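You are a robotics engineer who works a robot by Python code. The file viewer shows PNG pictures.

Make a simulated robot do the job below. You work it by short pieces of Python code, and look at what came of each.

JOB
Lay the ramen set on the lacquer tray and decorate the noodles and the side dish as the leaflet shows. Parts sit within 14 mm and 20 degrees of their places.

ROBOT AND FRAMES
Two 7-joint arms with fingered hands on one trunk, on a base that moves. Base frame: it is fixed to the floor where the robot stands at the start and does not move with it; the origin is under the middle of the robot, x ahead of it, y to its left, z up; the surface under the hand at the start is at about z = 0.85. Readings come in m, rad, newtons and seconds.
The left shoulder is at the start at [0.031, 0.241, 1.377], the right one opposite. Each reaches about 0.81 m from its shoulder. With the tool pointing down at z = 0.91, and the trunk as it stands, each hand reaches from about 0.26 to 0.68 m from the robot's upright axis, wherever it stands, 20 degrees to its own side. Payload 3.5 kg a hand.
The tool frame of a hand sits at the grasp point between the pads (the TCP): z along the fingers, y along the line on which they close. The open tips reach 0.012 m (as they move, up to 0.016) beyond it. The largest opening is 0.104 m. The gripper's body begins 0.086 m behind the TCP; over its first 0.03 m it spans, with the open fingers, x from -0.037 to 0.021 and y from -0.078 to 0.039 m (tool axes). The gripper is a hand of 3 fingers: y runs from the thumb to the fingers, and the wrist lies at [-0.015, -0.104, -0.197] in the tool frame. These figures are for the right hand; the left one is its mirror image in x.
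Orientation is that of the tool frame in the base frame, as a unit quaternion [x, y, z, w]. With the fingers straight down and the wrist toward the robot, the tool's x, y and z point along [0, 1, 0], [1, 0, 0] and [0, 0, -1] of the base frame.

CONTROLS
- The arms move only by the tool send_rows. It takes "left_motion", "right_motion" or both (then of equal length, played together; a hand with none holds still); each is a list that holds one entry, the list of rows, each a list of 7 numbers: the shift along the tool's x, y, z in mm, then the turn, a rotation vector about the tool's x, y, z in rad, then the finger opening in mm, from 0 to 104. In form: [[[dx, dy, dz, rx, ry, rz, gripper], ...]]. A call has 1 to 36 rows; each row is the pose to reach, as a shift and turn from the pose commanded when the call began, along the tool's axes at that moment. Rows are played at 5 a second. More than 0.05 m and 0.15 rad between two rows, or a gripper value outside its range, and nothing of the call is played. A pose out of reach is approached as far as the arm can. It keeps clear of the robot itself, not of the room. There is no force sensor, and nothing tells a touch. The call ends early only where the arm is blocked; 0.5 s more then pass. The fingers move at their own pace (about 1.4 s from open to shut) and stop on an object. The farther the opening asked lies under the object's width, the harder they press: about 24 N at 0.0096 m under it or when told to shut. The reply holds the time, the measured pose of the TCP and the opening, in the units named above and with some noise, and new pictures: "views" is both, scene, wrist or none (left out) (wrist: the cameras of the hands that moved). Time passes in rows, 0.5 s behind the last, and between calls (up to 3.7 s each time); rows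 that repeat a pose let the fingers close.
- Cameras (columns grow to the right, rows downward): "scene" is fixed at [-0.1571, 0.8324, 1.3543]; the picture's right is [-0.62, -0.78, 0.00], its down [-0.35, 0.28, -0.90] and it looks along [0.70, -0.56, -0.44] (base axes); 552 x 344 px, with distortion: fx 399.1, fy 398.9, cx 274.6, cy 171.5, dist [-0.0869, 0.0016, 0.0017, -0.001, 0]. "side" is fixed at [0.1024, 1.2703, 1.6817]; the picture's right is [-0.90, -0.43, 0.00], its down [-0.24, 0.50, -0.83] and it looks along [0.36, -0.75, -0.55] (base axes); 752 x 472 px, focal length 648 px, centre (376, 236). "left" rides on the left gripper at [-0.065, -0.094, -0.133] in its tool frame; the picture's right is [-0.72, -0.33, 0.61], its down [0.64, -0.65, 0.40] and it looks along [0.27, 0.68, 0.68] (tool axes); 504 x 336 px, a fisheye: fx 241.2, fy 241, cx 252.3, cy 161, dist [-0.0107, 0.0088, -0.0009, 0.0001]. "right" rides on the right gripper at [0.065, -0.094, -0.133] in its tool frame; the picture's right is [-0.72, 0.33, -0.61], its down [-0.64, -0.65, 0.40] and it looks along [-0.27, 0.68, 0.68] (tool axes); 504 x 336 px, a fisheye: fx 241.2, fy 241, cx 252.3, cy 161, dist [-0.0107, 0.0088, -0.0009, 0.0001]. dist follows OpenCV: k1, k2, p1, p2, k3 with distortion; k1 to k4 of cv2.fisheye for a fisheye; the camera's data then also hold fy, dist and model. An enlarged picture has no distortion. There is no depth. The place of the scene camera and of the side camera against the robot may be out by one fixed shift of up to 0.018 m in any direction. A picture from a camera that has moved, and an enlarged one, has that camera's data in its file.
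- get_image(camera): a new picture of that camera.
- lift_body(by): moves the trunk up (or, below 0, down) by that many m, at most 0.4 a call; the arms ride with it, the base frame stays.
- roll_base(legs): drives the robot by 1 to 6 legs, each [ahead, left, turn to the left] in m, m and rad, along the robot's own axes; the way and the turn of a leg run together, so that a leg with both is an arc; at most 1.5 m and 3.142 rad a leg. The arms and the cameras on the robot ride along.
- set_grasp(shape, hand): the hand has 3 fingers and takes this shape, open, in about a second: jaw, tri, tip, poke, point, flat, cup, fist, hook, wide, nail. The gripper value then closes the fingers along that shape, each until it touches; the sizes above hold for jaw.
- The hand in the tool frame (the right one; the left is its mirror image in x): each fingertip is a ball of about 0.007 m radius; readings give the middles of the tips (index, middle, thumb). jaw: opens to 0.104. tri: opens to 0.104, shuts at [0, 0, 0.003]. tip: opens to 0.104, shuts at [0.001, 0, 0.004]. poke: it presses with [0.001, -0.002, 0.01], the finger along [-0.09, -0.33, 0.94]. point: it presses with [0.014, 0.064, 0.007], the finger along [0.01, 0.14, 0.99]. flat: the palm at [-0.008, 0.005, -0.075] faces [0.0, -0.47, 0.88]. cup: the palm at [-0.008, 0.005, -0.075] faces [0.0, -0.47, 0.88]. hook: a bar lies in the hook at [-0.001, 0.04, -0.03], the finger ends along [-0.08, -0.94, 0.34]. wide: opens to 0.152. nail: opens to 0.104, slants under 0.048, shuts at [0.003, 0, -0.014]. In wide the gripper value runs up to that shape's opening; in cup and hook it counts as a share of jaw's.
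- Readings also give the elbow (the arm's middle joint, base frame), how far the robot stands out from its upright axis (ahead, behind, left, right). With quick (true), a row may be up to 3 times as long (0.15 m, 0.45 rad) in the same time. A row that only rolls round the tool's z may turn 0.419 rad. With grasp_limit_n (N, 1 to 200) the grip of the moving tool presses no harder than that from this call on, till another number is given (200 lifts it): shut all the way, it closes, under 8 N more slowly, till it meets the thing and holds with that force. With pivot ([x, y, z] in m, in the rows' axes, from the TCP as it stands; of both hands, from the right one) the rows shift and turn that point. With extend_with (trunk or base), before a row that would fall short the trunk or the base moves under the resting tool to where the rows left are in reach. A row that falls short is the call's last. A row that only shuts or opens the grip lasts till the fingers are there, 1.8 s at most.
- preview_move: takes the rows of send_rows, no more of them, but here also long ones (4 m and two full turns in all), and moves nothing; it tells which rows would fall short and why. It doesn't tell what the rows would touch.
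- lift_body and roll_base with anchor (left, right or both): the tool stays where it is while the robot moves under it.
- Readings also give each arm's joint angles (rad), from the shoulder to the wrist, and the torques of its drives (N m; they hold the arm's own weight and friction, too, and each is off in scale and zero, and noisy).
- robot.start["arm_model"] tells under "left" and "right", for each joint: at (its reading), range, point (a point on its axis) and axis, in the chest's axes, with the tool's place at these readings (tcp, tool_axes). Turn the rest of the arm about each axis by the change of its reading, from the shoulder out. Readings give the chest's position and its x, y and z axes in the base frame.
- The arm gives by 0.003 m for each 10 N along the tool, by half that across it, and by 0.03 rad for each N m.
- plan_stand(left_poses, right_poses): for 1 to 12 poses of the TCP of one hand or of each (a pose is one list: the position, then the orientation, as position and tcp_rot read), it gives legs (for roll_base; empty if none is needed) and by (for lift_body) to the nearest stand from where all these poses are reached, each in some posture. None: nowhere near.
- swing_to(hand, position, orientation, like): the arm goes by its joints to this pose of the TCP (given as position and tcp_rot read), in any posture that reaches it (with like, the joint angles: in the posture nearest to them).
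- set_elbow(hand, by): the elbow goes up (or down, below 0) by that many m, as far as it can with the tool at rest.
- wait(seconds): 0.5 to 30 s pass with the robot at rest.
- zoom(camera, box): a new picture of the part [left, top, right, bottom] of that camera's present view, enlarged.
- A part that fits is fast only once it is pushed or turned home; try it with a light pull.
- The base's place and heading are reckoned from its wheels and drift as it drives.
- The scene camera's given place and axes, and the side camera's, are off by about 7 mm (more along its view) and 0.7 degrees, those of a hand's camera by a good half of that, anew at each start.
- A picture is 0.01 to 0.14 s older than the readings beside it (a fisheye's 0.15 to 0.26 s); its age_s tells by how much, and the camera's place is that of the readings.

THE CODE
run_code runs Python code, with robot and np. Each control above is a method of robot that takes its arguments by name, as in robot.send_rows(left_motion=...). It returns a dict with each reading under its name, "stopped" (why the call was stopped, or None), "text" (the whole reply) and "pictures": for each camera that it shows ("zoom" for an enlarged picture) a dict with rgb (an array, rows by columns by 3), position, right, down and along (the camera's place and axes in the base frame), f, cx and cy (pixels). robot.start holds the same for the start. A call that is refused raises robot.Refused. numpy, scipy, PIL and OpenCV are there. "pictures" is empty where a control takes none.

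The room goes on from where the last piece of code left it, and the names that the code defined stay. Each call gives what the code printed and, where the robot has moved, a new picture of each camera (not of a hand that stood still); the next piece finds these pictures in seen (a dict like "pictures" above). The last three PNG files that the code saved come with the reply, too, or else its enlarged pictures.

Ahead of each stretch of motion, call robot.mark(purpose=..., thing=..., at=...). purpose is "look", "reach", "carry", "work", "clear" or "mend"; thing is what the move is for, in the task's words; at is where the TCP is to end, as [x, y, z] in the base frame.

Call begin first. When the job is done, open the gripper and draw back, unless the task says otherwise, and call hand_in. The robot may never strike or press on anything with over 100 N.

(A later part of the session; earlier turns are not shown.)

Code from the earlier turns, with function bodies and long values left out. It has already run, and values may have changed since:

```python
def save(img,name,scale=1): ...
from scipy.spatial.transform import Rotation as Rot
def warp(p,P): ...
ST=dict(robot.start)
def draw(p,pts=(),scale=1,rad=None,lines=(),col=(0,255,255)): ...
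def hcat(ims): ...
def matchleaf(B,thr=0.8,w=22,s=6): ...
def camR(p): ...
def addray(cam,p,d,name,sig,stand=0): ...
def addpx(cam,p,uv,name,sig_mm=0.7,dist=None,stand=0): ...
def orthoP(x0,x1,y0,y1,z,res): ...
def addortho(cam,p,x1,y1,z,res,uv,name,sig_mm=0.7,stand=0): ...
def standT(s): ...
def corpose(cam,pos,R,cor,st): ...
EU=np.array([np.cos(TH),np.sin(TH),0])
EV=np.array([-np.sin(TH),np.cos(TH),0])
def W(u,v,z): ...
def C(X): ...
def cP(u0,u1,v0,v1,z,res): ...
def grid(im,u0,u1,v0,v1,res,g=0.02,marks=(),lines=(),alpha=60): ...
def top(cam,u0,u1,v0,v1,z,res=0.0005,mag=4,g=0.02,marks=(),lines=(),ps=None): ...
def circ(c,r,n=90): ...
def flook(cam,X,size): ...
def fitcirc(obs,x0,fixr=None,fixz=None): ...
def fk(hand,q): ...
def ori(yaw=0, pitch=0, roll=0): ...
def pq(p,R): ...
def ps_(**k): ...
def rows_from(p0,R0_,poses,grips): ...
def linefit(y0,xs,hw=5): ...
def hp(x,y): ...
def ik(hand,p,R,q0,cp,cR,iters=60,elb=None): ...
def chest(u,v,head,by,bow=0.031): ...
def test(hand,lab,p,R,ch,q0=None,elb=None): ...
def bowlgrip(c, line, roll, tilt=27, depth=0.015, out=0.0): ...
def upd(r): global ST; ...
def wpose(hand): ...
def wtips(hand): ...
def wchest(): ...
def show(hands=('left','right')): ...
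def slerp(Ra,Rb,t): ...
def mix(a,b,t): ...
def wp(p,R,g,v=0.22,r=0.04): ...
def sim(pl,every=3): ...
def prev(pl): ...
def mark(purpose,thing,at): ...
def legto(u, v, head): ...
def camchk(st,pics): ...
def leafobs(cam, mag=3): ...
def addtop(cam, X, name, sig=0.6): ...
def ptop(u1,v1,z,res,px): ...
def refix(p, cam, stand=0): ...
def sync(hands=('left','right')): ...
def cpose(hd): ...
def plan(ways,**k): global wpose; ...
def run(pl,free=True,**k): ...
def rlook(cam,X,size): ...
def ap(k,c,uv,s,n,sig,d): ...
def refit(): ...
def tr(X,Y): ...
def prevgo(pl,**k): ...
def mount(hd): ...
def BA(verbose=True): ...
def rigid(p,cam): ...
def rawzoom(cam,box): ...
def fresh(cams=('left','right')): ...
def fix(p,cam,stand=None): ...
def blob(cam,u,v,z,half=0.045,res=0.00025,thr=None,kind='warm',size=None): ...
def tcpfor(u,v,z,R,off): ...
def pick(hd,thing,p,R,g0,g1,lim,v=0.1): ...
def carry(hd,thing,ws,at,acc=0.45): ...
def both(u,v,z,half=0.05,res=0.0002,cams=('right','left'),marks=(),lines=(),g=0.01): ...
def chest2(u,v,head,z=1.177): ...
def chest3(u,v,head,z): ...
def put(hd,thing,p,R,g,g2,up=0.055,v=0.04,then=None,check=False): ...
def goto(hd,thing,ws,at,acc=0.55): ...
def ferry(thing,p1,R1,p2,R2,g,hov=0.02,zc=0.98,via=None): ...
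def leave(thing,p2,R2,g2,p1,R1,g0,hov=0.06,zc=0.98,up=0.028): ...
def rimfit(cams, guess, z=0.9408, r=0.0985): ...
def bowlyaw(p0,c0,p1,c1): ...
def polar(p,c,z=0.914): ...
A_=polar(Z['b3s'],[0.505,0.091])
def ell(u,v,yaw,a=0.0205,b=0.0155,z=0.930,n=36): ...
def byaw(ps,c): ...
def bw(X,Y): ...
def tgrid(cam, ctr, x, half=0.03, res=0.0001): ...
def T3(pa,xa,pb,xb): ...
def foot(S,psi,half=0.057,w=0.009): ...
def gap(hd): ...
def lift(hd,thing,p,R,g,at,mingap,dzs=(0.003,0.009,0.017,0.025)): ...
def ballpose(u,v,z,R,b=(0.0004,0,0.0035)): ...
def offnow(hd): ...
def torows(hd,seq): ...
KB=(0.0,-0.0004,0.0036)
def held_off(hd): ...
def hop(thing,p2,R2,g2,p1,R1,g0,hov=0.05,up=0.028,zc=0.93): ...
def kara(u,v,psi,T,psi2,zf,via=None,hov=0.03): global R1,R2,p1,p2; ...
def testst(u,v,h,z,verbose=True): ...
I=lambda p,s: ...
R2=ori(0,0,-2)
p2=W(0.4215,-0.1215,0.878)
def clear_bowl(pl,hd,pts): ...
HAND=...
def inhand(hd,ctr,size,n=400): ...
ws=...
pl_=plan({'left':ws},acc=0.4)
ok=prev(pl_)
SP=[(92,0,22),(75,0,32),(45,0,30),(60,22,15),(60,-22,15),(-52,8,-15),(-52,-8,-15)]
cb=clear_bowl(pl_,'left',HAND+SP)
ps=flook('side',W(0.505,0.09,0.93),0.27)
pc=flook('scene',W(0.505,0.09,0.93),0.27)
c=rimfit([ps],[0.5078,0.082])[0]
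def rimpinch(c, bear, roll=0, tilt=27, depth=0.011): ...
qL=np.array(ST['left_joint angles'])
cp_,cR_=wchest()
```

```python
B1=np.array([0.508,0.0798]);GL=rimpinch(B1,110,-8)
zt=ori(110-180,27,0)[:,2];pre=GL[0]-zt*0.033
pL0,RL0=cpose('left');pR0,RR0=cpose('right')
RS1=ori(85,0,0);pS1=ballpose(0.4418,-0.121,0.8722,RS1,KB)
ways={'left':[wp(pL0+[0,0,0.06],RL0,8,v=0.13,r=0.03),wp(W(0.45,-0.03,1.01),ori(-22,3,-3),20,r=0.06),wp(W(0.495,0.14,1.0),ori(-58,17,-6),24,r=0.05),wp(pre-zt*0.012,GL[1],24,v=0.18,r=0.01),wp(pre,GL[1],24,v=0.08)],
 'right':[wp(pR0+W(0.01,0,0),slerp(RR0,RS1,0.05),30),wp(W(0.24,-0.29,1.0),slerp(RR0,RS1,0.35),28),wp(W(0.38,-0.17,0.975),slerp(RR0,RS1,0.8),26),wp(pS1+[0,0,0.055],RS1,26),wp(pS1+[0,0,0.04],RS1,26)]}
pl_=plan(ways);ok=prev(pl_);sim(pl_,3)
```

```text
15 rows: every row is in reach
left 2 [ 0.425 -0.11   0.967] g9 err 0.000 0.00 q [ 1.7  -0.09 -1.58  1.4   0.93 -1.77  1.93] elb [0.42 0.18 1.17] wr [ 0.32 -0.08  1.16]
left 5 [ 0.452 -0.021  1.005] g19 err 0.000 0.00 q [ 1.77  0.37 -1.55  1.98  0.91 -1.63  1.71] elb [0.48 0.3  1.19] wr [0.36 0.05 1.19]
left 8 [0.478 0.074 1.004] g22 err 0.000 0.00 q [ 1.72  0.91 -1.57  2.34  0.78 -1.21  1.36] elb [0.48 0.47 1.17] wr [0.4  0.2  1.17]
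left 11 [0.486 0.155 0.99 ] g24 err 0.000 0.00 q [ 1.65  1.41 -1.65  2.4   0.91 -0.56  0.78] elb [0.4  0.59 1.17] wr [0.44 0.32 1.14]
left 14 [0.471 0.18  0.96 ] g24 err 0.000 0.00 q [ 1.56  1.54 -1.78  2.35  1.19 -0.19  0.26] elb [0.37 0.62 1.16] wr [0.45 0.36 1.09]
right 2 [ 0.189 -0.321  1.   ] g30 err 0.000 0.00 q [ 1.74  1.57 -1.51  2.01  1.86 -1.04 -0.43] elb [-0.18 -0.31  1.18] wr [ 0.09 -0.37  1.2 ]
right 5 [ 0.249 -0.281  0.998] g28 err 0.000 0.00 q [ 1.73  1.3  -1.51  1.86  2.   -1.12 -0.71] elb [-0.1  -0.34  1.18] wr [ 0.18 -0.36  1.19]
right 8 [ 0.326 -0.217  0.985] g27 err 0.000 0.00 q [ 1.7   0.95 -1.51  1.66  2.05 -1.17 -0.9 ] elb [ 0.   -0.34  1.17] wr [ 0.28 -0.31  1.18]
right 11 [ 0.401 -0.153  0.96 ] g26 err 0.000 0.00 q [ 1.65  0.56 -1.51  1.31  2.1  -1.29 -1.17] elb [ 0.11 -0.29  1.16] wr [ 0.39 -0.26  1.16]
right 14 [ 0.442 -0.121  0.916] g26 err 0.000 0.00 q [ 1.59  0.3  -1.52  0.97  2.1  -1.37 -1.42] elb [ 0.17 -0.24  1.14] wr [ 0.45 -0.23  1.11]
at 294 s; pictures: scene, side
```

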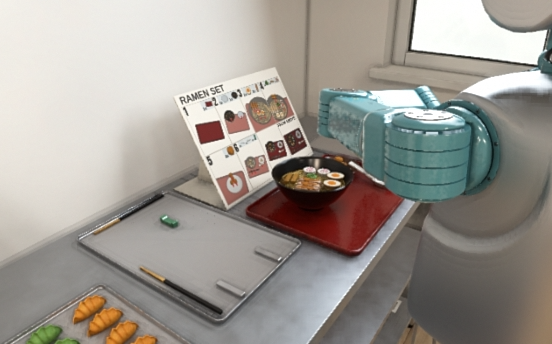

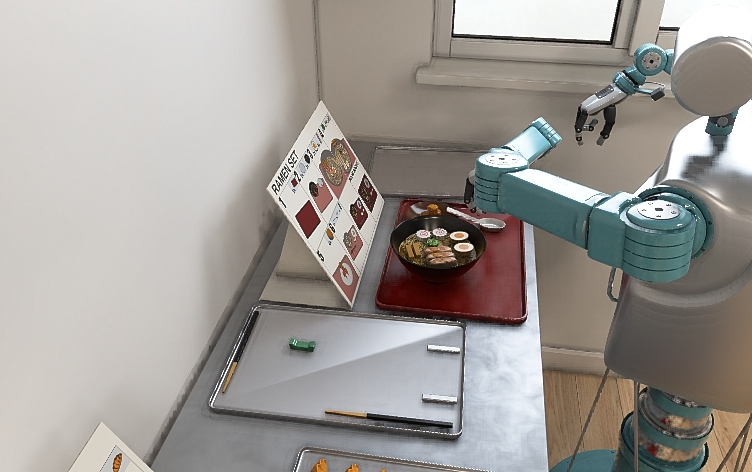

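```python
mark('mend','bowl',GL[0]);r=run(pl_);show();fresh()
tp=np.array(wtips('left'));dn=np.array([t+zt*k*0.0066 for t in tp for k in range(0,6)]);ring=[circ(W(B1[0],B1[1],0.9408),0.0965)]
save(hcat([draw(flook('left',GL[0],0.14),dn,1,lines=ring),draw(flook('right',GL[0],0.14),dn,1,lines=ring),draw(flook('scene',GL[0],0.14),dn,1,lines=ring)]),'a.png')
tp=np.array(wtips('right'))[[0,2]];dn=np.array([t+[0,0,-k*0.008] for t in tp for k in range(0,6)])
def hlines(b,bear):
    d=np.array([np.cos(np.radians(bear)),np.sin(np.radians(bear))]);n=np.array([-d[1],d[0]]);b=np.array(b)
    return [[W(*(b+d*0.030+n*s*0.0075),0.870),W(*(b+d*0.108+n*s*0.0075),0.893)] for s in(1,-1)]
hl=hlines((0.394,-0.1165),-5.3)
save(hcat([draw(flook('right',W(0.44,-0.12,0.885),0.16),dn,1,lines=hl),draw(flook('side',W(0.44,-0.12,0.885),0.14),dn,1,lines=hl),both(0.42,-0.12,0.8698,half=0.06,res=0.00024,cams=('right',))]),'b.png')
```

```text
left 15 rows; off mm [-0.6 -0.5 -1.4] deg [-0.  -0.1 -0.3] w 0.0237 elb [0.368 0.619 1.16 ]
right 15 rows; off mm [-0.4  0.8 -0.4] deg [-0.2  0.2 -0.2] w 0.0281 elb [ 0.165 -0.239  1.124]
t 297.3 stopped None base [-0.0583, 0.2019, -0.252] chest [0.05  0.18  1.175] bow 8.8
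  left [0.4709 0.1797 0.959 ] yaw -69.7 z [ 0.021 -0.471 -0.882] jaw w 0.0237 elbow [0.368 0.619 1.16 ] q [ 1.53  1.55 -1.73  2.36  1.2  -0.2   0.26]
    tips [[-5.7, 19.9, 3.4], [11.4, 18.2, 3.8], [0.2, -20.3, 3.4]] tq [5.63, 0.83, 5.2, 1.59, 0.1, 0.77, -0.03]
  right [ 0.4414 -0.1198  0.9154] yaw 85.2 z [-0.003  0.005 -1.   ] tip w 0.0281 elbow [ 0.165 -0.239  1.124] q [ 1.57  0.31 -1.48  0.99  2.07 -1.39 -1.41]
    tips [[0.0, 20.8, 4.2], [-8.5, -3.6, -46.7], [0.6, -21.3, 3.1]] tq [14.45, 0.02, 4.36, 0.24, 0.49, 0.23, 0.22]
at 297 s; pictures: scene, right, left, side, a.png, b.png
```

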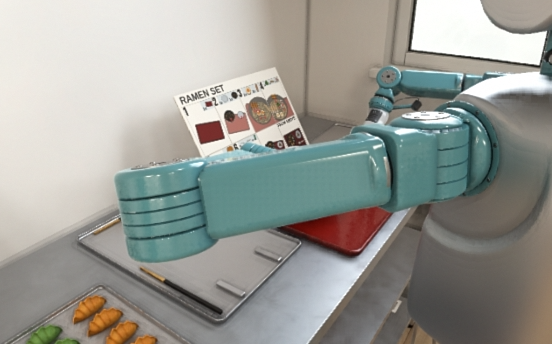

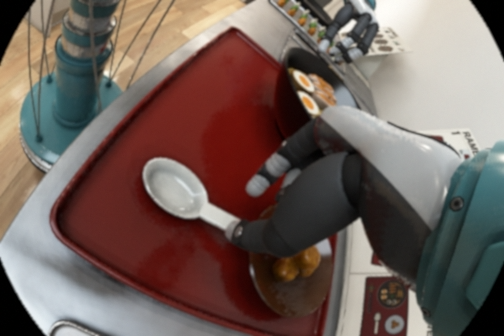

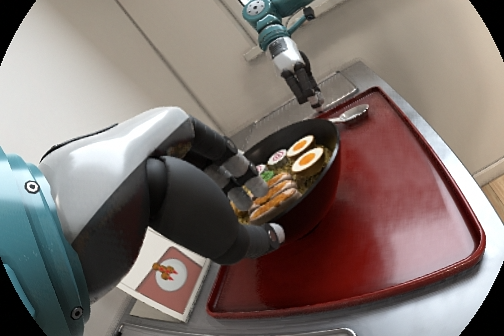

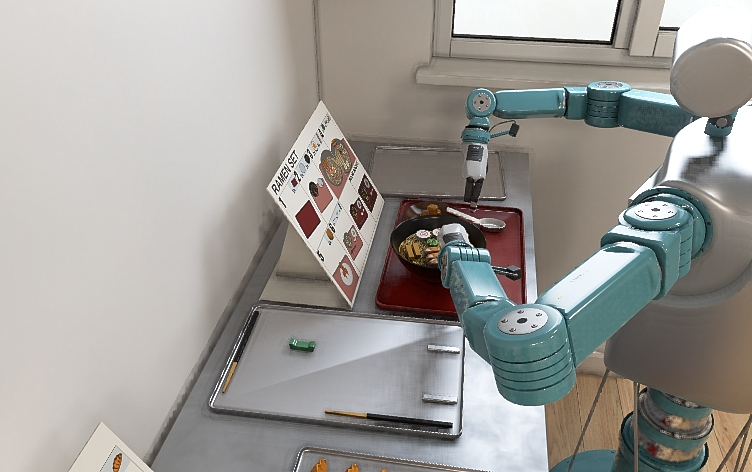

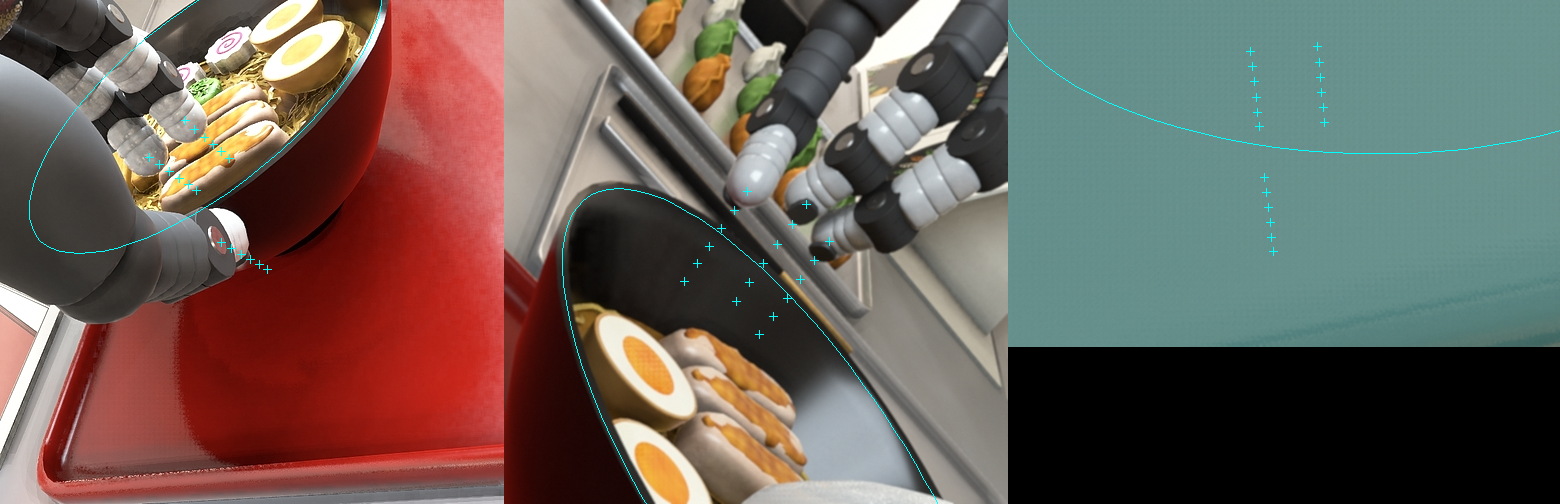

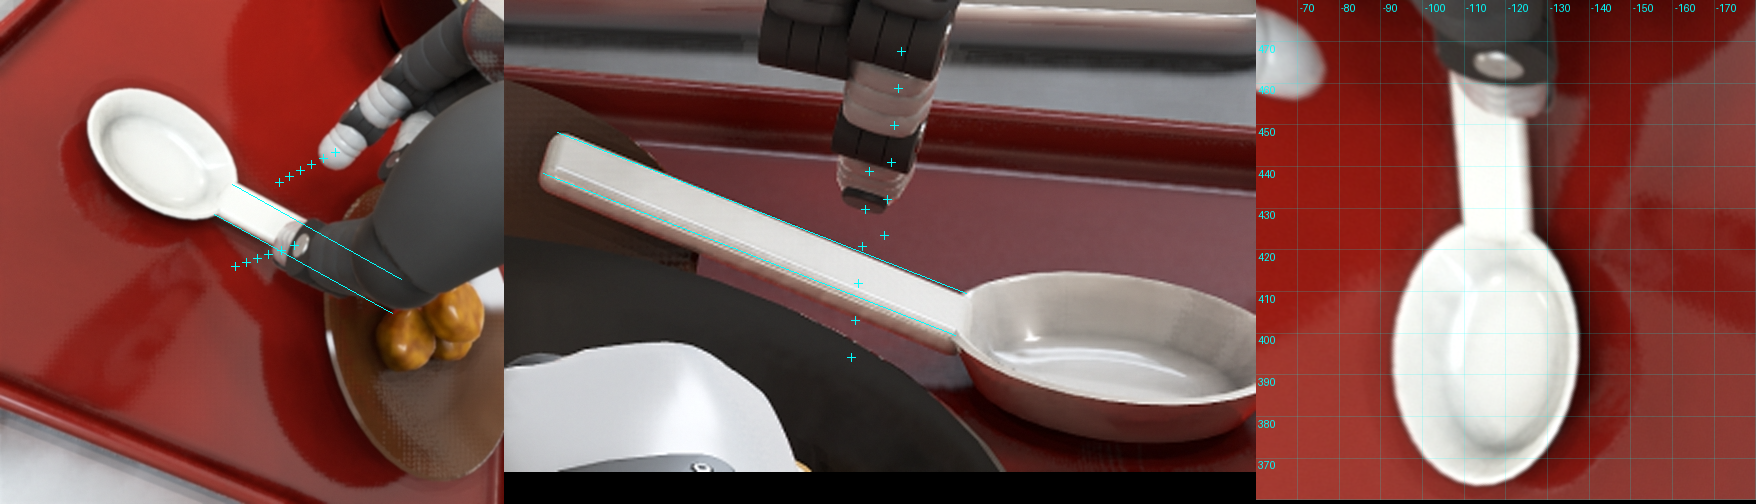

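```python
mark('mend','bowl',GL[0])
pl_=plan({'left':[wp(GL[0],GL[1],21,v=0.06)]},acc=0.25);pl_['left']+=[(GL[0],GL[1],0.0)]
r=run(pl_,free=False,grasp_limit_n=24);print(np.round(np.array(ST['left_fingertips'])*1e3,1).tolist())
def bowlnow(g0):
    fresh();ps=flook('side',W(g0[0],g0[1],0.93),0.27);c=rimfit([ps],g0)[0];c=rimfit([ps],c)
    return ps,c
ps,c=bowlnow(B1);print(c,byaw(ps,c[0]))
save(hcat([draw(ps,circ(W(*c[0],0.9408),0.0985),1),flook('left',GL[0],0.12)['rgb'],flook('right',GL[0],0.14)['rgb']]),'a.png')
```

```text
left 5 rows; off mm [-0.1 -1.6  0.2] deg [ 0.1 -0.1 -0.2] w 0.0018 elb [0.39  0.603 1.15 ]
[[-5.1, 6.1, 2.7], [12.9, 7.5, 3.7], [-0.6, -7.2, 1.7]]
(array([0.50780906, 0.08050332]), 39, np.float64(0.62)) [[14.9, 0.0, 0.0, 18.5], [14.6, 0.0, -1.0, 20.0], [11.0, 1.0, 1.0, 17.0]]
at 300 s; pictures: scene, left, side, a.png
```

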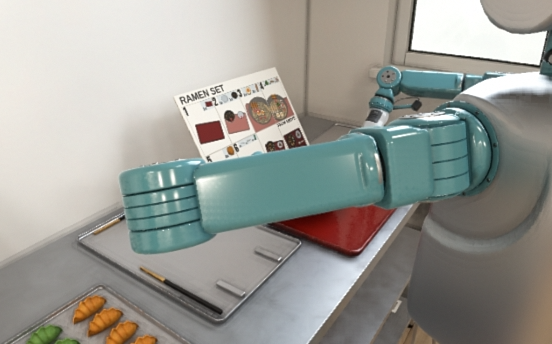

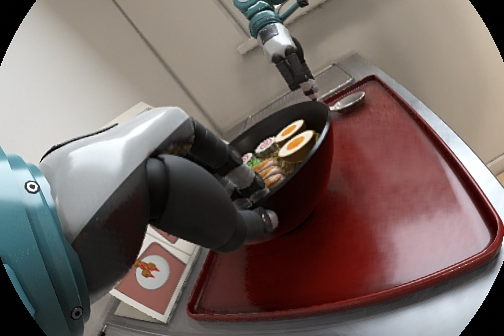

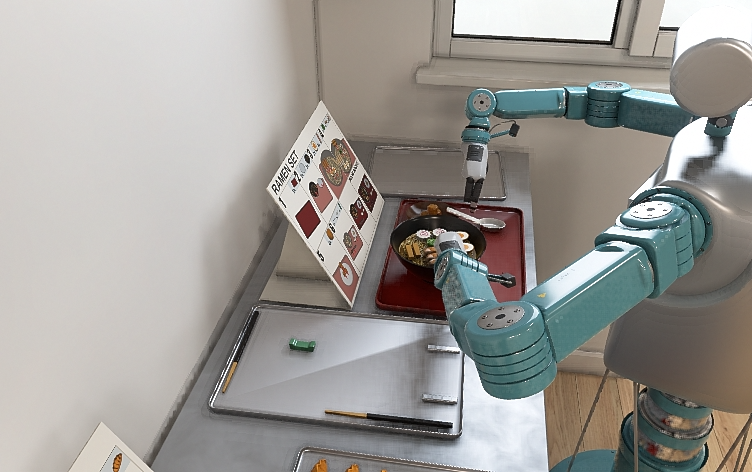

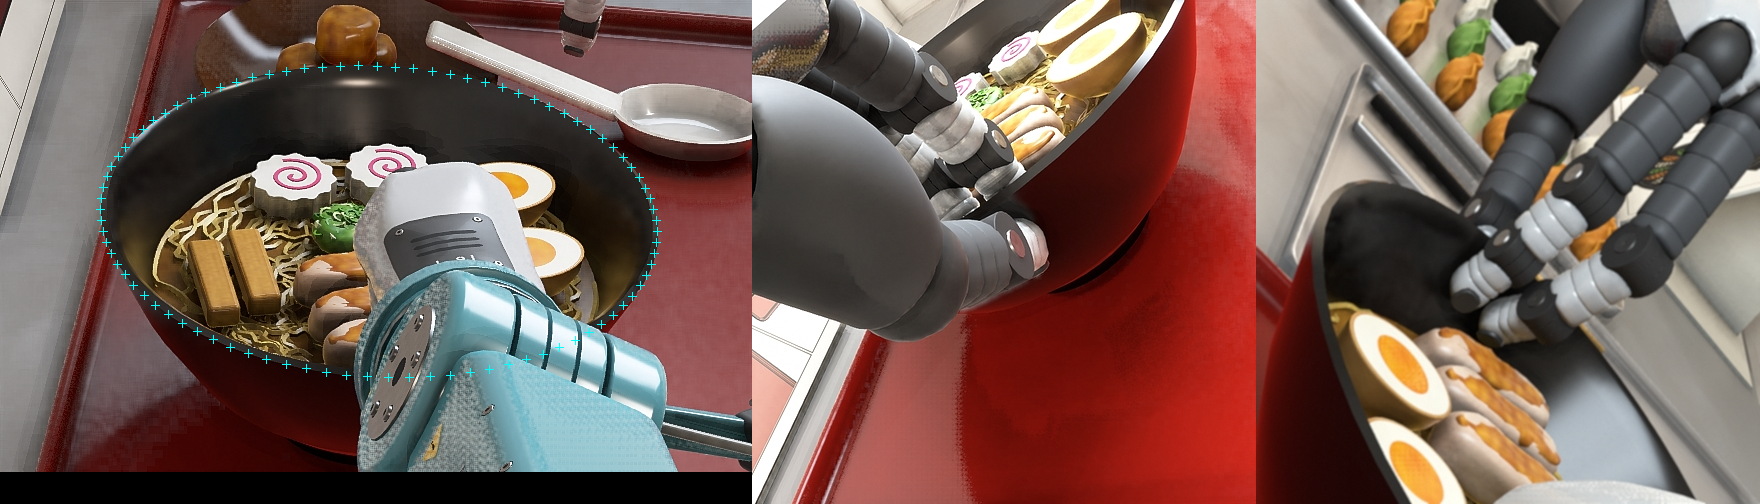

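```python
import inspect
show()
print(B1, GL)
```

```text
t 300.1 stopped None base [-0.0583, 0.2019, -0.252] chest [0.05  0.179 1.175] bow 8.8
  left [0.4765 0.1645 0.9312] yaw -69.8 z [ 0.02  -0.469 -0.883] jaw w 0.0018 elbow [0.39  0.603 1.15 ] q [ 1.4   1.46 -1.69  2.3   0.82 -0.16  0.59]
    tips [[-5.1, 6.1, 2.7], [12.9, 7.5, 3.7], [-0.6, -7.2, 1.7]] tq [5.83, 3.63, 5.3, 1.59, 0.07, 0.63, -0.03]
  right [ 0.4413 -0.1201  0.9152] yaw 85.1 z [-0.004  0.003 -1.   ] tip w 0.0281 elbow [ 0.17  -0.242  1.131] q [ 1.57  0.31 -1.48  0.99  2.07 -1.39 -1.41]
    tips [[0.0, 20.8, 4.2], [-8.5, -3.6, -46.7], [0.6, -21.3, 3.1]] tq [15.02, 0.01, 4.4, 0.18, 0.56, 0.13, 0.21]
[0.508  0.0798] (array([0.41185428, 0.29172442, 0.93099893]), array([[ 0.83735393,  0.5249778 ,  0.1524359 ],
       [ 0.5324109 , -0.71992426, -0.44525015],
       [-0.12400414,  0.4539905 , -0.88233531]]))
at 300 s; pictures: none, as the robot has not moved
```

```python
ps,c=bowlnow((0.5078,0.0803));print(c);print(byaw(ps,c[0]))
save(hcat([ps['rgb'],flook('scene',W(0.47,0.0,0.89),0.5)['rgb']]),'a.png')
save(seen['left']['rgb'] if 'left' in seen else robot.get_image(camera='left')['pictures']['left']['rgb'],'b.png')
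```

```text
(array([0.50788651, 0.0802606 ]), 39, np.float64(0.75))
[[15.6, 0.0, 0.0, 19.0], [13.4, 0.0, -1.0, 20.0], [11.5, 0.0, 1.0, 17.5]]
at 300 s; pictures: a.png, b.png
```

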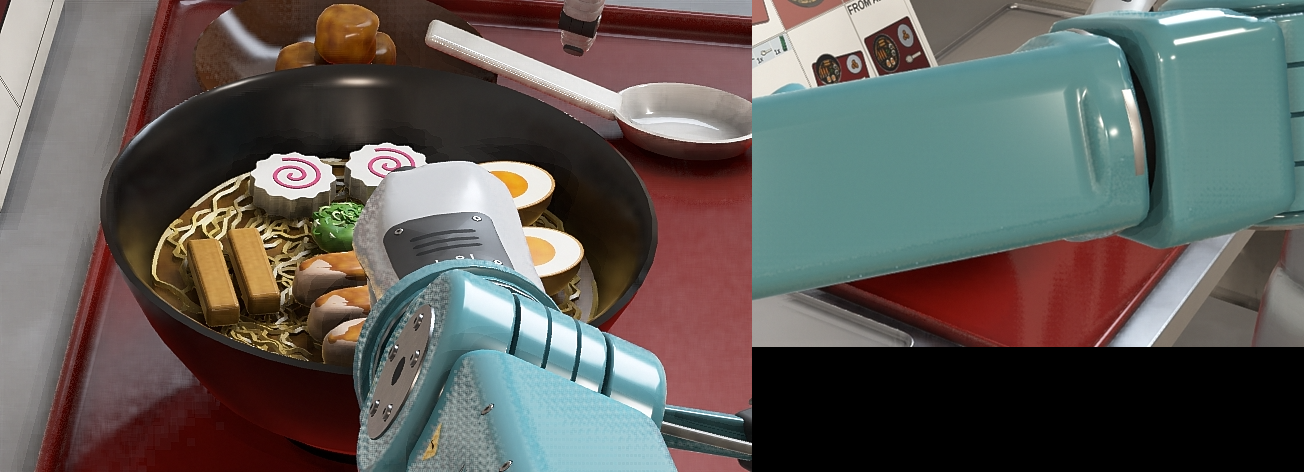

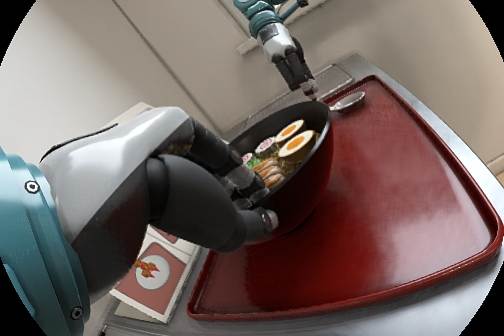

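```python
Bc0=np.array([0.508,0.0798]);Bc1=np.array([0.5055,0.0908])
rows=[]
n=11
for i in range(1,n+1):
    s=i/n;s=s*s*(3-2*s)
    p,R=rimpinch(Bc0+(Bc1-Bc0)*s,110-17.5*s,-8)
    R=Rot.from_euler('z',np.radians(-2.2*min(1,2*s))).as_matrix()@R
    rows.append((p,R,0.))
pl={'left':rows}
print(cpose('left')[0]-GL[0])
if prev(pl):
    sim(pl)
    mark('mend','ramen bowl',rows[-1][0]);run(pl,free=False)
    ps,c=bowlnow(Bc1);print(c);print(byaw(ps,c[0]));show(['left'])
    save(ps['rgb'],'a.png')
```

```text
[0. 0. 0.]
11 rows: every row is in reach
left 2 [0.481 0.17  0.931] g0 err 0.000 0.00 q [ 1.68  1.45 -1.97  2.23  1.75 -0.11 -0.35] elb [0.39 0.6  1.16] wr [0.47 0.36 1.06]
left 5 [0.491 0.176 0.931] g0 err 0.000 0.00 q [ 1.46  1.43 -1.7   2.09  2.45 -0.33 -1.11] elb [0.39 0.6  1.15] wr [0.51 0.36 1.06]
left 8 [0.499 0.181 0.931] g0 err 0.000 0.00 q [ 1.43  1.4  -1.65  1.98  2.58 -0.5  -1.27] elb [0.4  0.59 1.15] wr [0.54 0.36 1.06]
left 10 [0.501 0.183 0.931] g0 err 0.000 0.00 q [ 1.43  1.38 -1.64  1.95  2.6  -0.54 -1.29] elb [0.4  0.59 1.15] wr [0.54 0.36 1.06]
left 11 rows; off mm [ 0.8 -0.8  0.7] deg [-0.1 -0.  -0. ] w 0.0002 elb [0.384 0.591 1.086]
(array([0.50286245, 0.09120612]), 39, np.float64(0.94))
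[[2.4, 2.0, -1.0, 22.0], [2.3, 2.0, 0.0, -20.5], [2.3, 2.0, -2.0, 22.0]]
t 304.2 stopped None base [-0.0583, 0.2019, -0.252] chest [0.051 0.179 1.175] bow 8.8
  left [0.5023 0.1817 0.9317] yaw -89.7 z [-0.137 -0.452 -0.881] jaw w 0.0002 elbow [0.384 0.591 1.086] q [ 0.54  1.27 -0.6   1.95  2.19 -0.71 -0.98]
    tips [[-4.8, 5.5, 4.3], [12.6, 7.1, 4.3], [-0.5, -8.1, 2.2]] tq [7.0, 8.83, 7.13, 1.32, 0.43, 0.48, 0.01]
at 304 s; pictures: scene, left, side, a.png
```

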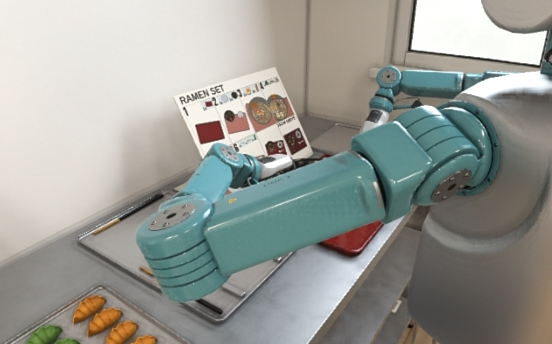

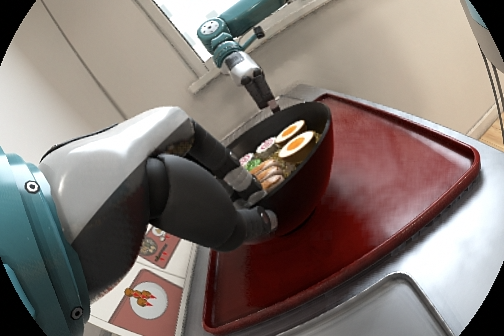

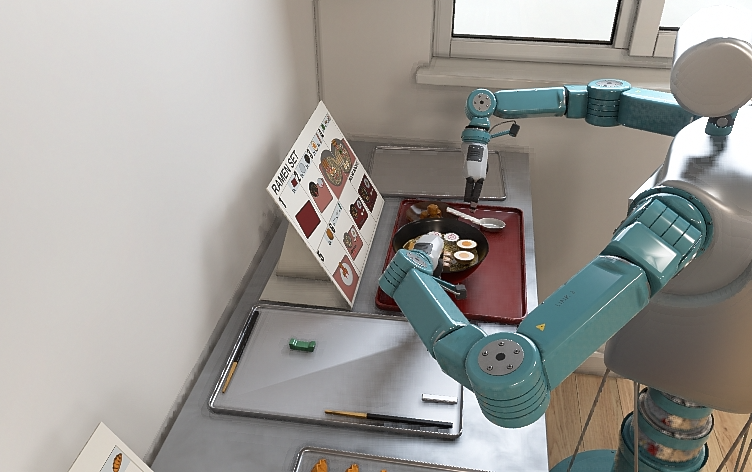

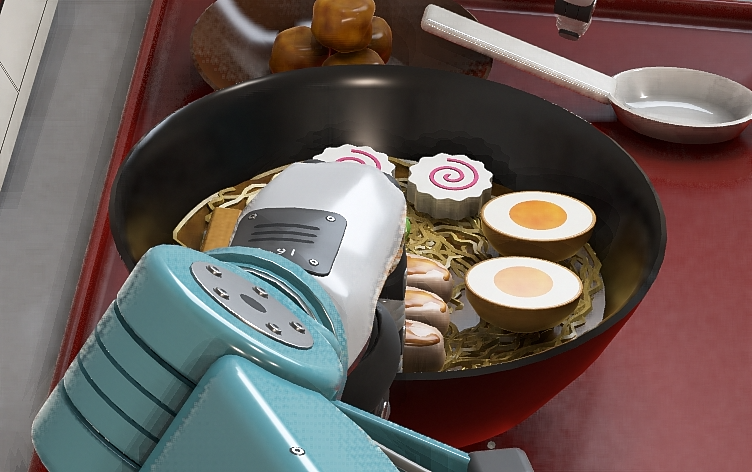

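```python
def byaw2(ps,c,a0,a1):
    best=[]
    for du in np.arange(-3,3.1,1):
      for dv in np.arange(-3,3.1,1):
        B_=polar(ps,c+np.array([du,dv])*1e-3);m=np.zeros(720);m[int(a0*2):int(a1*2)]=1
        sc=[(np.roll(A_,k,0)*B_*m[:,None]).sum() for k in range(-50,51)];k=int(np.argmax(sc));best.append((round(max(sc)/1e6,1),du,dv,(k-50)*0.5))
    return np.array(sorted(best)[::-1][:4]).tolist()
print(byaw2(ps,c[0],130,300))
print(A_.shape)
u0,v0=0.5055,0.091
im=grid(warp(ps,cP(u0-.11,u0+.11,v0-.11,v0+.11,0.921,0.0003))[0],u0-.11,u0+.11,v0-.11,v0+.11,0.0003,0.01,(),(),alpha=45)
save(im,'a.png')
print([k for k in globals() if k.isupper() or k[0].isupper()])
```

```text
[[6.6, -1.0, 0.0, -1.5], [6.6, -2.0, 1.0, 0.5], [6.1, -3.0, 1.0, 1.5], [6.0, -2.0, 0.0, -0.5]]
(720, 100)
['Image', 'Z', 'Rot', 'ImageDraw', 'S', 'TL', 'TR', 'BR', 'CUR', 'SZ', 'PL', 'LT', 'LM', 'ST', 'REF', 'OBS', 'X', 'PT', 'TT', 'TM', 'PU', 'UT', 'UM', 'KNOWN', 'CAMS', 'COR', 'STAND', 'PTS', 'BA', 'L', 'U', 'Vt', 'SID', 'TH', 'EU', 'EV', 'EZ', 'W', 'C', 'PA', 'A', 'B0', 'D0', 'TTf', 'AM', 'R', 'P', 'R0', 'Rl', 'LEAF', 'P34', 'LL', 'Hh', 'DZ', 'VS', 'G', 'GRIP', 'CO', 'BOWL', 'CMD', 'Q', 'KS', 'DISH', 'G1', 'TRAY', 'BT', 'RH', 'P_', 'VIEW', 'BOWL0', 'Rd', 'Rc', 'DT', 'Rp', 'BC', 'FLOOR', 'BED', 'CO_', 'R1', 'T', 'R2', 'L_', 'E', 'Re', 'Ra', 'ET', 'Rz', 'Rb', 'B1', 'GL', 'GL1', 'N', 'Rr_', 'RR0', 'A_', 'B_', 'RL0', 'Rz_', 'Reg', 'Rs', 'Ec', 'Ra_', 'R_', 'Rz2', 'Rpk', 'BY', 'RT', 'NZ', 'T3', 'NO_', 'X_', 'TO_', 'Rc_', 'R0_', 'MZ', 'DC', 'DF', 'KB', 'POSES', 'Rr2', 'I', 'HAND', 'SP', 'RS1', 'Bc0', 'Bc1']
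at 304 s; pictures: a.png
```

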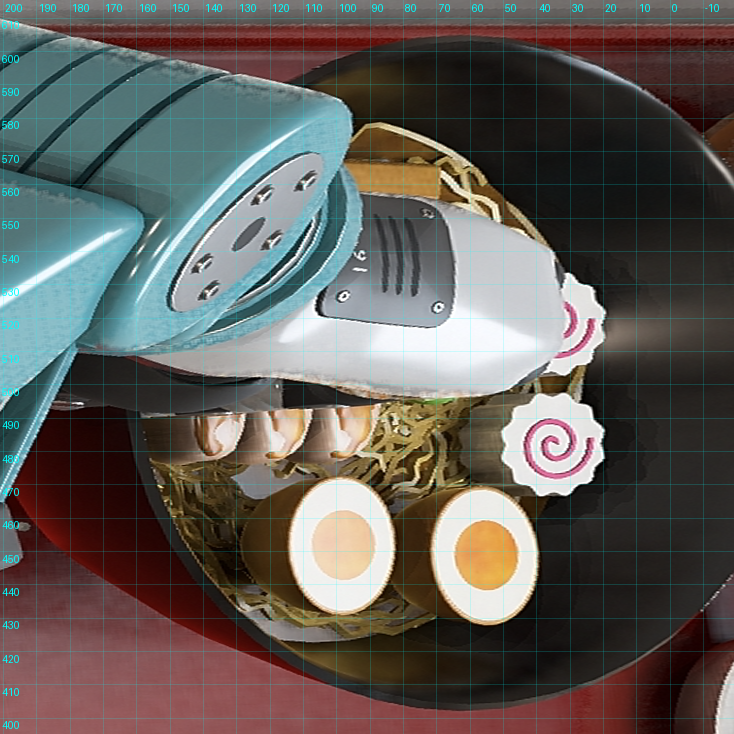

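```python
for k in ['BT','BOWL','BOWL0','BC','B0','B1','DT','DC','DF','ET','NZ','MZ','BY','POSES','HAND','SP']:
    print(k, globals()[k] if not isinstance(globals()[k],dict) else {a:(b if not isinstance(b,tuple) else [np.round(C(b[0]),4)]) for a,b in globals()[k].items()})
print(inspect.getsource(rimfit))
```

```text
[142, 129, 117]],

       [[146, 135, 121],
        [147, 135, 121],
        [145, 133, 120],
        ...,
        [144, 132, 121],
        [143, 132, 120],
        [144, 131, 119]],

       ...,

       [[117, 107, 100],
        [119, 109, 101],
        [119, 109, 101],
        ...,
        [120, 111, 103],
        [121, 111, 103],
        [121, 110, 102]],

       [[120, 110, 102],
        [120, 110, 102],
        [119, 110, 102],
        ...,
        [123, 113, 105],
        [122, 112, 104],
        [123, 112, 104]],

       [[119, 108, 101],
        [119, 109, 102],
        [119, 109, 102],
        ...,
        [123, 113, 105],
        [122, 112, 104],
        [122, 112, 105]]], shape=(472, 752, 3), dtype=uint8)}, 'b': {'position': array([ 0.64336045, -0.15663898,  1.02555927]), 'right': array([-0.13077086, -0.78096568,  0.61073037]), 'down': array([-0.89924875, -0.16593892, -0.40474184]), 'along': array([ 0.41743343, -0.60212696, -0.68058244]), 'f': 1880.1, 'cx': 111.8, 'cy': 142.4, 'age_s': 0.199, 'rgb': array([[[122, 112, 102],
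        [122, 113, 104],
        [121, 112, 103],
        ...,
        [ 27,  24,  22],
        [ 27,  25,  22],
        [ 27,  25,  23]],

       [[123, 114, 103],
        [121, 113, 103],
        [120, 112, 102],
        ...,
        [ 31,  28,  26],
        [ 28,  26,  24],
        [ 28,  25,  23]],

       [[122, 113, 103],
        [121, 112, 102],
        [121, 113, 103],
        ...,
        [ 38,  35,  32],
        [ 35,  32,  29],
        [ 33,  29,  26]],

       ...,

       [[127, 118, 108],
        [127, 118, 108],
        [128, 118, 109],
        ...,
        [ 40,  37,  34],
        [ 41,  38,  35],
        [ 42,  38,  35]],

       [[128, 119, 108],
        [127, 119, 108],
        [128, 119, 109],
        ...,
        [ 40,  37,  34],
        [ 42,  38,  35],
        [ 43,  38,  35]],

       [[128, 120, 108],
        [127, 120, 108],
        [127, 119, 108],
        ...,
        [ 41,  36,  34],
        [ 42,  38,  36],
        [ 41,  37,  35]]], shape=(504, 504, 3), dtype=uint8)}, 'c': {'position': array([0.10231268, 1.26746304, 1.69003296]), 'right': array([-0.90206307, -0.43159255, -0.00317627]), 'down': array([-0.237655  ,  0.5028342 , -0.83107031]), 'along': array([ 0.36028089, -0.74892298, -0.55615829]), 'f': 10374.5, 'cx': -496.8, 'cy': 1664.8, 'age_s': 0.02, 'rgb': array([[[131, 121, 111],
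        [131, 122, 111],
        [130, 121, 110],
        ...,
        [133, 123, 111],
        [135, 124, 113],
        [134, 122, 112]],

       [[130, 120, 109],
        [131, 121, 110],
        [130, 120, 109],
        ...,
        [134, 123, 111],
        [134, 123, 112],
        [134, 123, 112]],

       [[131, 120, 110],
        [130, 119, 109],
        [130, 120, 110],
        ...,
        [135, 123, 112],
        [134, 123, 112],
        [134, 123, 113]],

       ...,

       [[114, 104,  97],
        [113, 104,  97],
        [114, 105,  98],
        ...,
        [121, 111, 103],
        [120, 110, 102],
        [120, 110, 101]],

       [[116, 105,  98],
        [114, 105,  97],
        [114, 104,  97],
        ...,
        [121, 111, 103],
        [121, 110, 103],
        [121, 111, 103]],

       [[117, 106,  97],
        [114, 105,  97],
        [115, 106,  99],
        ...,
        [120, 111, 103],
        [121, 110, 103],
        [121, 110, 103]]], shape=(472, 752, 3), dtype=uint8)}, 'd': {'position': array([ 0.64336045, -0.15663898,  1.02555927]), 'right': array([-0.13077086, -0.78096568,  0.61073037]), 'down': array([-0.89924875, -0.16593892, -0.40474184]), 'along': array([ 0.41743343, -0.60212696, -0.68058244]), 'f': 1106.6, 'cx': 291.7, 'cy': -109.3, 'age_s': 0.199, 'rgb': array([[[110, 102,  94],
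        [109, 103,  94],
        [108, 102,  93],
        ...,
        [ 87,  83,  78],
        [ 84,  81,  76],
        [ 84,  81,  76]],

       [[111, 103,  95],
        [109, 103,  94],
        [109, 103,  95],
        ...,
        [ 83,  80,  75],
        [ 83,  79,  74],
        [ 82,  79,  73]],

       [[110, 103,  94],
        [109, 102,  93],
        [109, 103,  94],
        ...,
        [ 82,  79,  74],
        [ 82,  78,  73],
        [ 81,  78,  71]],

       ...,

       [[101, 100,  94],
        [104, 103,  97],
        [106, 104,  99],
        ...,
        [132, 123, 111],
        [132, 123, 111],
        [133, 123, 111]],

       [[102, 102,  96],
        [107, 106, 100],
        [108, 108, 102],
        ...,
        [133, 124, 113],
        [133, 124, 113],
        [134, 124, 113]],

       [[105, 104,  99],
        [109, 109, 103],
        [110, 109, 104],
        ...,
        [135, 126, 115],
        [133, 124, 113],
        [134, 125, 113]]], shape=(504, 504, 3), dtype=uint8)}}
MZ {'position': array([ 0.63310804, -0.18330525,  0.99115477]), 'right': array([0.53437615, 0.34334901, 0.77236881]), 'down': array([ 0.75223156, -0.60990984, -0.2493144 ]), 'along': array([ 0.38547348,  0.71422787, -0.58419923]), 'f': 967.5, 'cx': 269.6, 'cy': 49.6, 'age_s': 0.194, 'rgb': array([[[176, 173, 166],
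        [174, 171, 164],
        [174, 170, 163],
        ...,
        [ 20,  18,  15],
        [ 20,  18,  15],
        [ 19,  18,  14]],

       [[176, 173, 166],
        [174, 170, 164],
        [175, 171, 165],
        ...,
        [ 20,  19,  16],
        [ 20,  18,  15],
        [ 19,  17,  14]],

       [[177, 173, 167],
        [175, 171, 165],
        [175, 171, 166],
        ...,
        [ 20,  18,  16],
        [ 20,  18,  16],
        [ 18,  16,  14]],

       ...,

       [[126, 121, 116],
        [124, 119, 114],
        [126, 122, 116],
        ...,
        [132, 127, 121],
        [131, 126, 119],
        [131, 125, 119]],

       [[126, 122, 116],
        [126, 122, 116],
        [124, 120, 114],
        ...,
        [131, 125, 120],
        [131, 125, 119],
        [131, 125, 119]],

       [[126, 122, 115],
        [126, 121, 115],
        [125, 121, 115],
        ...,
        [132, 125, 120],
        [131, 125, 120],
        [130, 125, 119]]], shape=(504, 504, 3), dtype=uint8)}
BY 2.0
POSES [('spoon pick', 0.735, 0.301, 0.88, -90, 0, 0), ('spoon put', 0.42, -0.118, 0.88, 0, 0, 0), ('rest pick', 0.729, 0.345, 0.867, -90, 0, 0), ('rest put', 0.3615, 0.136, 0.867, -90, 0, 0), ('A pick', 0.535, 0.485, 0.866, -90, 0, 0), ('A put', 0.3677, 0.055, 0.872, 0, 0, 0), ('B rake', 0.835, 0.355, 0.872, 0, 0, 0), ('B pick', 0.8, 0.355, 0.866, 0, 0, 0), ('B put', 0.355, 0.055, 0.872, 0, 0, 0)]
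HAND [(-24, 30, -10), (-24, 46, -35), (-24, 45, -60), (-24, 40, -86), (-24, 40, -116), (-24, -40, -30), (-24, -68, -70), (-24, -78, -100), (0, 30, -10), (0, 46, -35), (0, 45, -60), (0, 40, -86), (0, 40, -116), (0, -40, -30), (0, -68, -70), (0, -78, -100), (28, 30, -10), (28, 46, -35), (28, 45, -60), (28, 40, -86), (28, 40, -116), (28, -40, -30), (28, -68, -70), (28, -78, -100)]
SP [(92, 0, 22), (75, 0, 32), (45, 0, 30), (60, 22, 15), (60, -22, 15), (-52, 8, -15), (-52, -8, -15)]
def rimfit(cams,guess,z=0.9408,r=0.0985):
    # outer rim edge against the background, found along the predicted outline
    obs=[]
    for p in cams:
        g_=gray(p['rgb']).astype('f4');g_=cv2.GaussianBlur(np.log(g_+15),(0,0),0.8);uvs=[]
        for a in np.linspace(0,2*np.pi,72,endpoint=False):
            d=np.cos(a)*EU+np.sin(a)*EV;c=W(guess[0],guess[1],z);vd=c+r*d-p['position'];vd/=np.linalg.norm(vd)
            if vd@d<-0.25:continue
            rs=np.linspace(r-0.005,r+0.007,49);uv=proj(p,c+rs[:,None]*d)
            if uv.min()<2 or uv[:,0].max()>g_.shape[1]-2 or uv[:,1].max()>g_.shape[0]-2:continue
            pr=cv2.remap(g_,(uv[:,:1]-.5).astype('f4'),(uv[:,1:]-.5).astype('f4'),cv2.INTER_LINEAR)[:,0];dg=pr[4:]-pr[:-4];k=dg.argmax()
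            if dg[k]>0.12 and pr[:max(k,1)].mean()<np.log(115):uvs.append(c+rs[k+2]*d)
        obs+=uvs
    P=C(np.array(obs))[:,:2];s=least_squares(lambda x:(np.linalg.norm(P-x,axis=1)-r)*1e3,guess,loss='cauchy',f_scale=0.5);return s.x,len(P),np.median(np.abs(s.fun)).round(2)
at 304 s; pictures: none, as the robot has not moved
```

```python
for k in ['BT','BOWL','BOWL0','BC','B0','B1','DT','DC','DF','ET','LEAF','TRAY','P34']:
    v=globals()[k]
    s=repr(v) if not isinstance(v,dict) else 'dict '+str(list(v.keys()))
    print(k,s[:200])
import os;print(sorted(os.listdir('.')))
```

```text
BT array([0.5058, 0.089 ])
BOWL array([0.572 , 0.365 , 0.9406])
BOWL0 array([0.5716, 0.3668, 0.9408])
BC array([0.5085, 0.0932])
B0 array([0.46979957, 0.49988835, 0.92      ])
B1 array([0.508 , 0.0798])
DT array([ 0.5347, -0.114 ])
DC array([ 0.5352, -0.1165])
DF 0.8605
ET array([0.455 , 0.0739])
LEAF array([[[237, 231, 220],
        [238, 232, 221],
        [240, 233, 223],
        ...,
        [232, 227, 216],
        [232, 227, 216],
        [232, 227, 216]],

       [[237, 231, 220],
        [2
TRAY array([0.47 , 0.006])
P34 array([[[0.76271228, 0.23682198, 1.09115441],
        [0.76274836, 0.23669709, 1.09115441],
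        [0.76278444, 0.2365722 , 1.09115441],
        ...,
        [0.82091465, 0.03537129, 1.09115441],
   
['.link', '.mark', '.new', '.shown', 'a.png', 'b.png', 'c.png', 'now.json', 'pics', 'printed.txt']
at 304 s; pictures: none, as the robot has not moved
```

```python
p0,R0_,_g=rows[-1]
p1,R1_=rimpinch((0.5065,0.0903),93,-8)
rows2=[(p0+(p1-p0)*s,slerp(R0_,R1_,s),0.) for s in (0.35,0.75,1.0)]
mark('mend','ramen bowl',p1);run({'left':rows2},free=False)
ps,c=bowlnow(Bc1);print(c);print(byaw2(ps,c[0],130,300));show(['left'])
im=grid(warp(ps,cP(u0-.11,u0+.11,v0-.11,v0+.11,0.930,0.0003))[0],u0-.11,u0+.11,v0-.11,v0+.11,0.0003,0.01,(),(),alpha=45)
save(im,'a.png')
```

```text
left 3 rows; off mm [ 0.9 -0.5  0.7] deg [-0.1 -0.1  0.2] w 0.0001 elb [0.383 0.598 1.091]
(array([0.50232515, 0.09142193]), 39, np.float64(1.45))
[[6.9, -1.0, 0.0, -0.5], [6.6, -2.0, 1.0, 1.0], [6.0, 0.0, 0.0, -1.5], [6.0, 0.0, -1.0, -3.0]]
t 305.1 stopped None base [-0.0583, 0.2019, -0.252] chest [0.05  0.179 1.175] bow 8.8
  left [0.5025 0.1815 0.9317] yaw -87.2 z [-0.118 -0.458 -0.881] jaw w 0.0001 elbow [0.383 0.598 1.091] q [ 0.52  1.29 -0.6   1.98  2.18 -0.65 -0.95]
    tips [[-4.2, 6.3, 3.1], [12.0, 7.1, 4.9], [-0.5, -8.1, 2.2]] tq [7.77, 8.7, 6.25, 1.06, 0.2, 0.83, 0.05]
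at 305 s; pictures: scene, side, a.png
```

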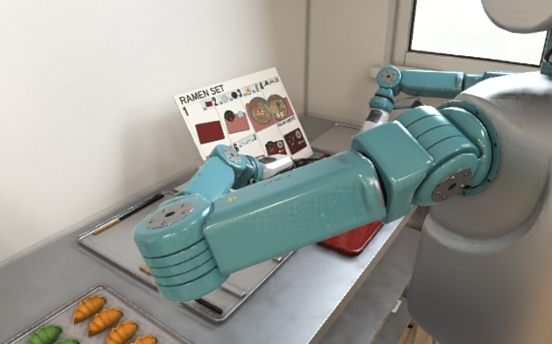

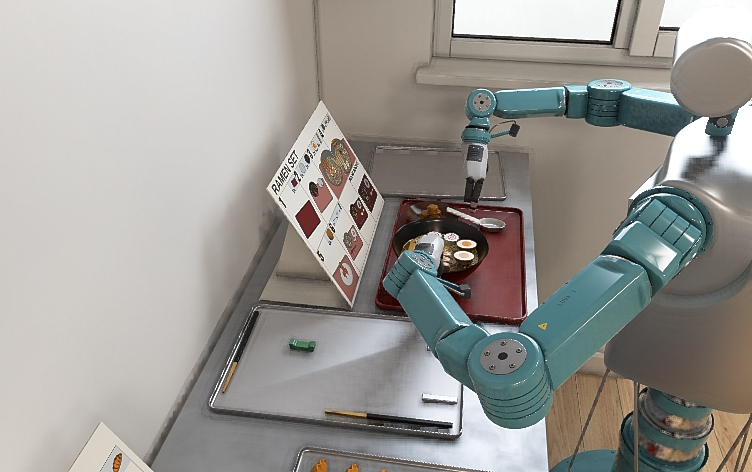

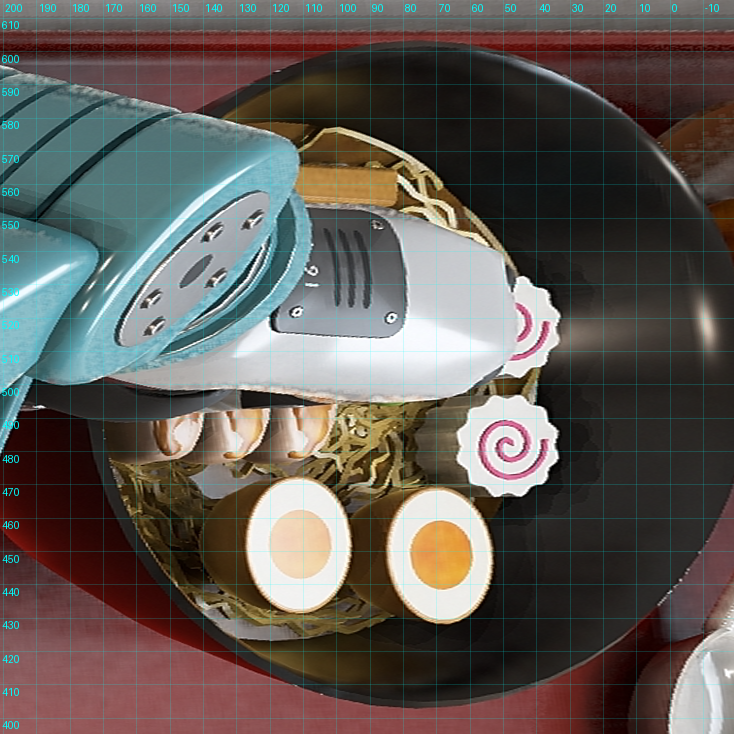

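```python
p0,R0_,_g=rows2[-1]
p1=p0+0.0016*EU-0.0006*EV;R1_=Rot.from_euler('z',np.radians(2.4)).as_matrix()@R0_
rows3=[(p0+(p1-p0)*s,slerp(R0_,R1_,s),0.) for s in (0.35,0.75,1.0)]
mark('mend','ramen bowl',p1);run({'left':rows3},free=False)
ps,c=bowlnow((0.505,0.091));print(c);print(byaw2(ps,c[0],130,300));show(['left'])
im=grid(warp(ps,cP(u0-.11,u0+.11,v0-.11,v0+.11,0.930,0.0003))[0],u0-.11,u0+.11,v0-.11,v0+.11,0.0003,0.01,(),(),alpha=45)
save(im,'a.png')
```

```text
left 3 rows; off mm [ 0.3 -1.1  0.7] deg [-0.3 -0.1  0. ] w 0.0001 elb [0.38  0.6   1.094]
(array([0.50398144, 0.09116865]), 40, np.float64(1.02))
[[6.3, -2.0, 0.0, -2.0], [6.2, -2.0, 1.0, -1.0], [6.1, -3.0, 1.0, 0.0], [6.0, -1.0, 0.0, -3.0]]
t 306.1 stopped None base [-0.0583, 0.2019, -0.252] chest [0.051 0.179 1.175] bow 8.8
  left [0.5036 0.1803 0.9317] yaw -84.6 z [-0.098 -0.465 -0.88 ] jaw w 0.0001 elbow [0.38  0.6   1.094] q [ 0.51  1.31 -0.6   2.01  2.16 -0.59 -0.91]
    tips [[-4.2, 4.7, 2.8], [11.9, 8.6, 4.7], [1.0, -7.7, 1.8]] tq [7.08, 8.67, 6.61, 1.86, 0.3, 1.09, 0.04]
at 306 s; pictures: scene, side, a.png
```

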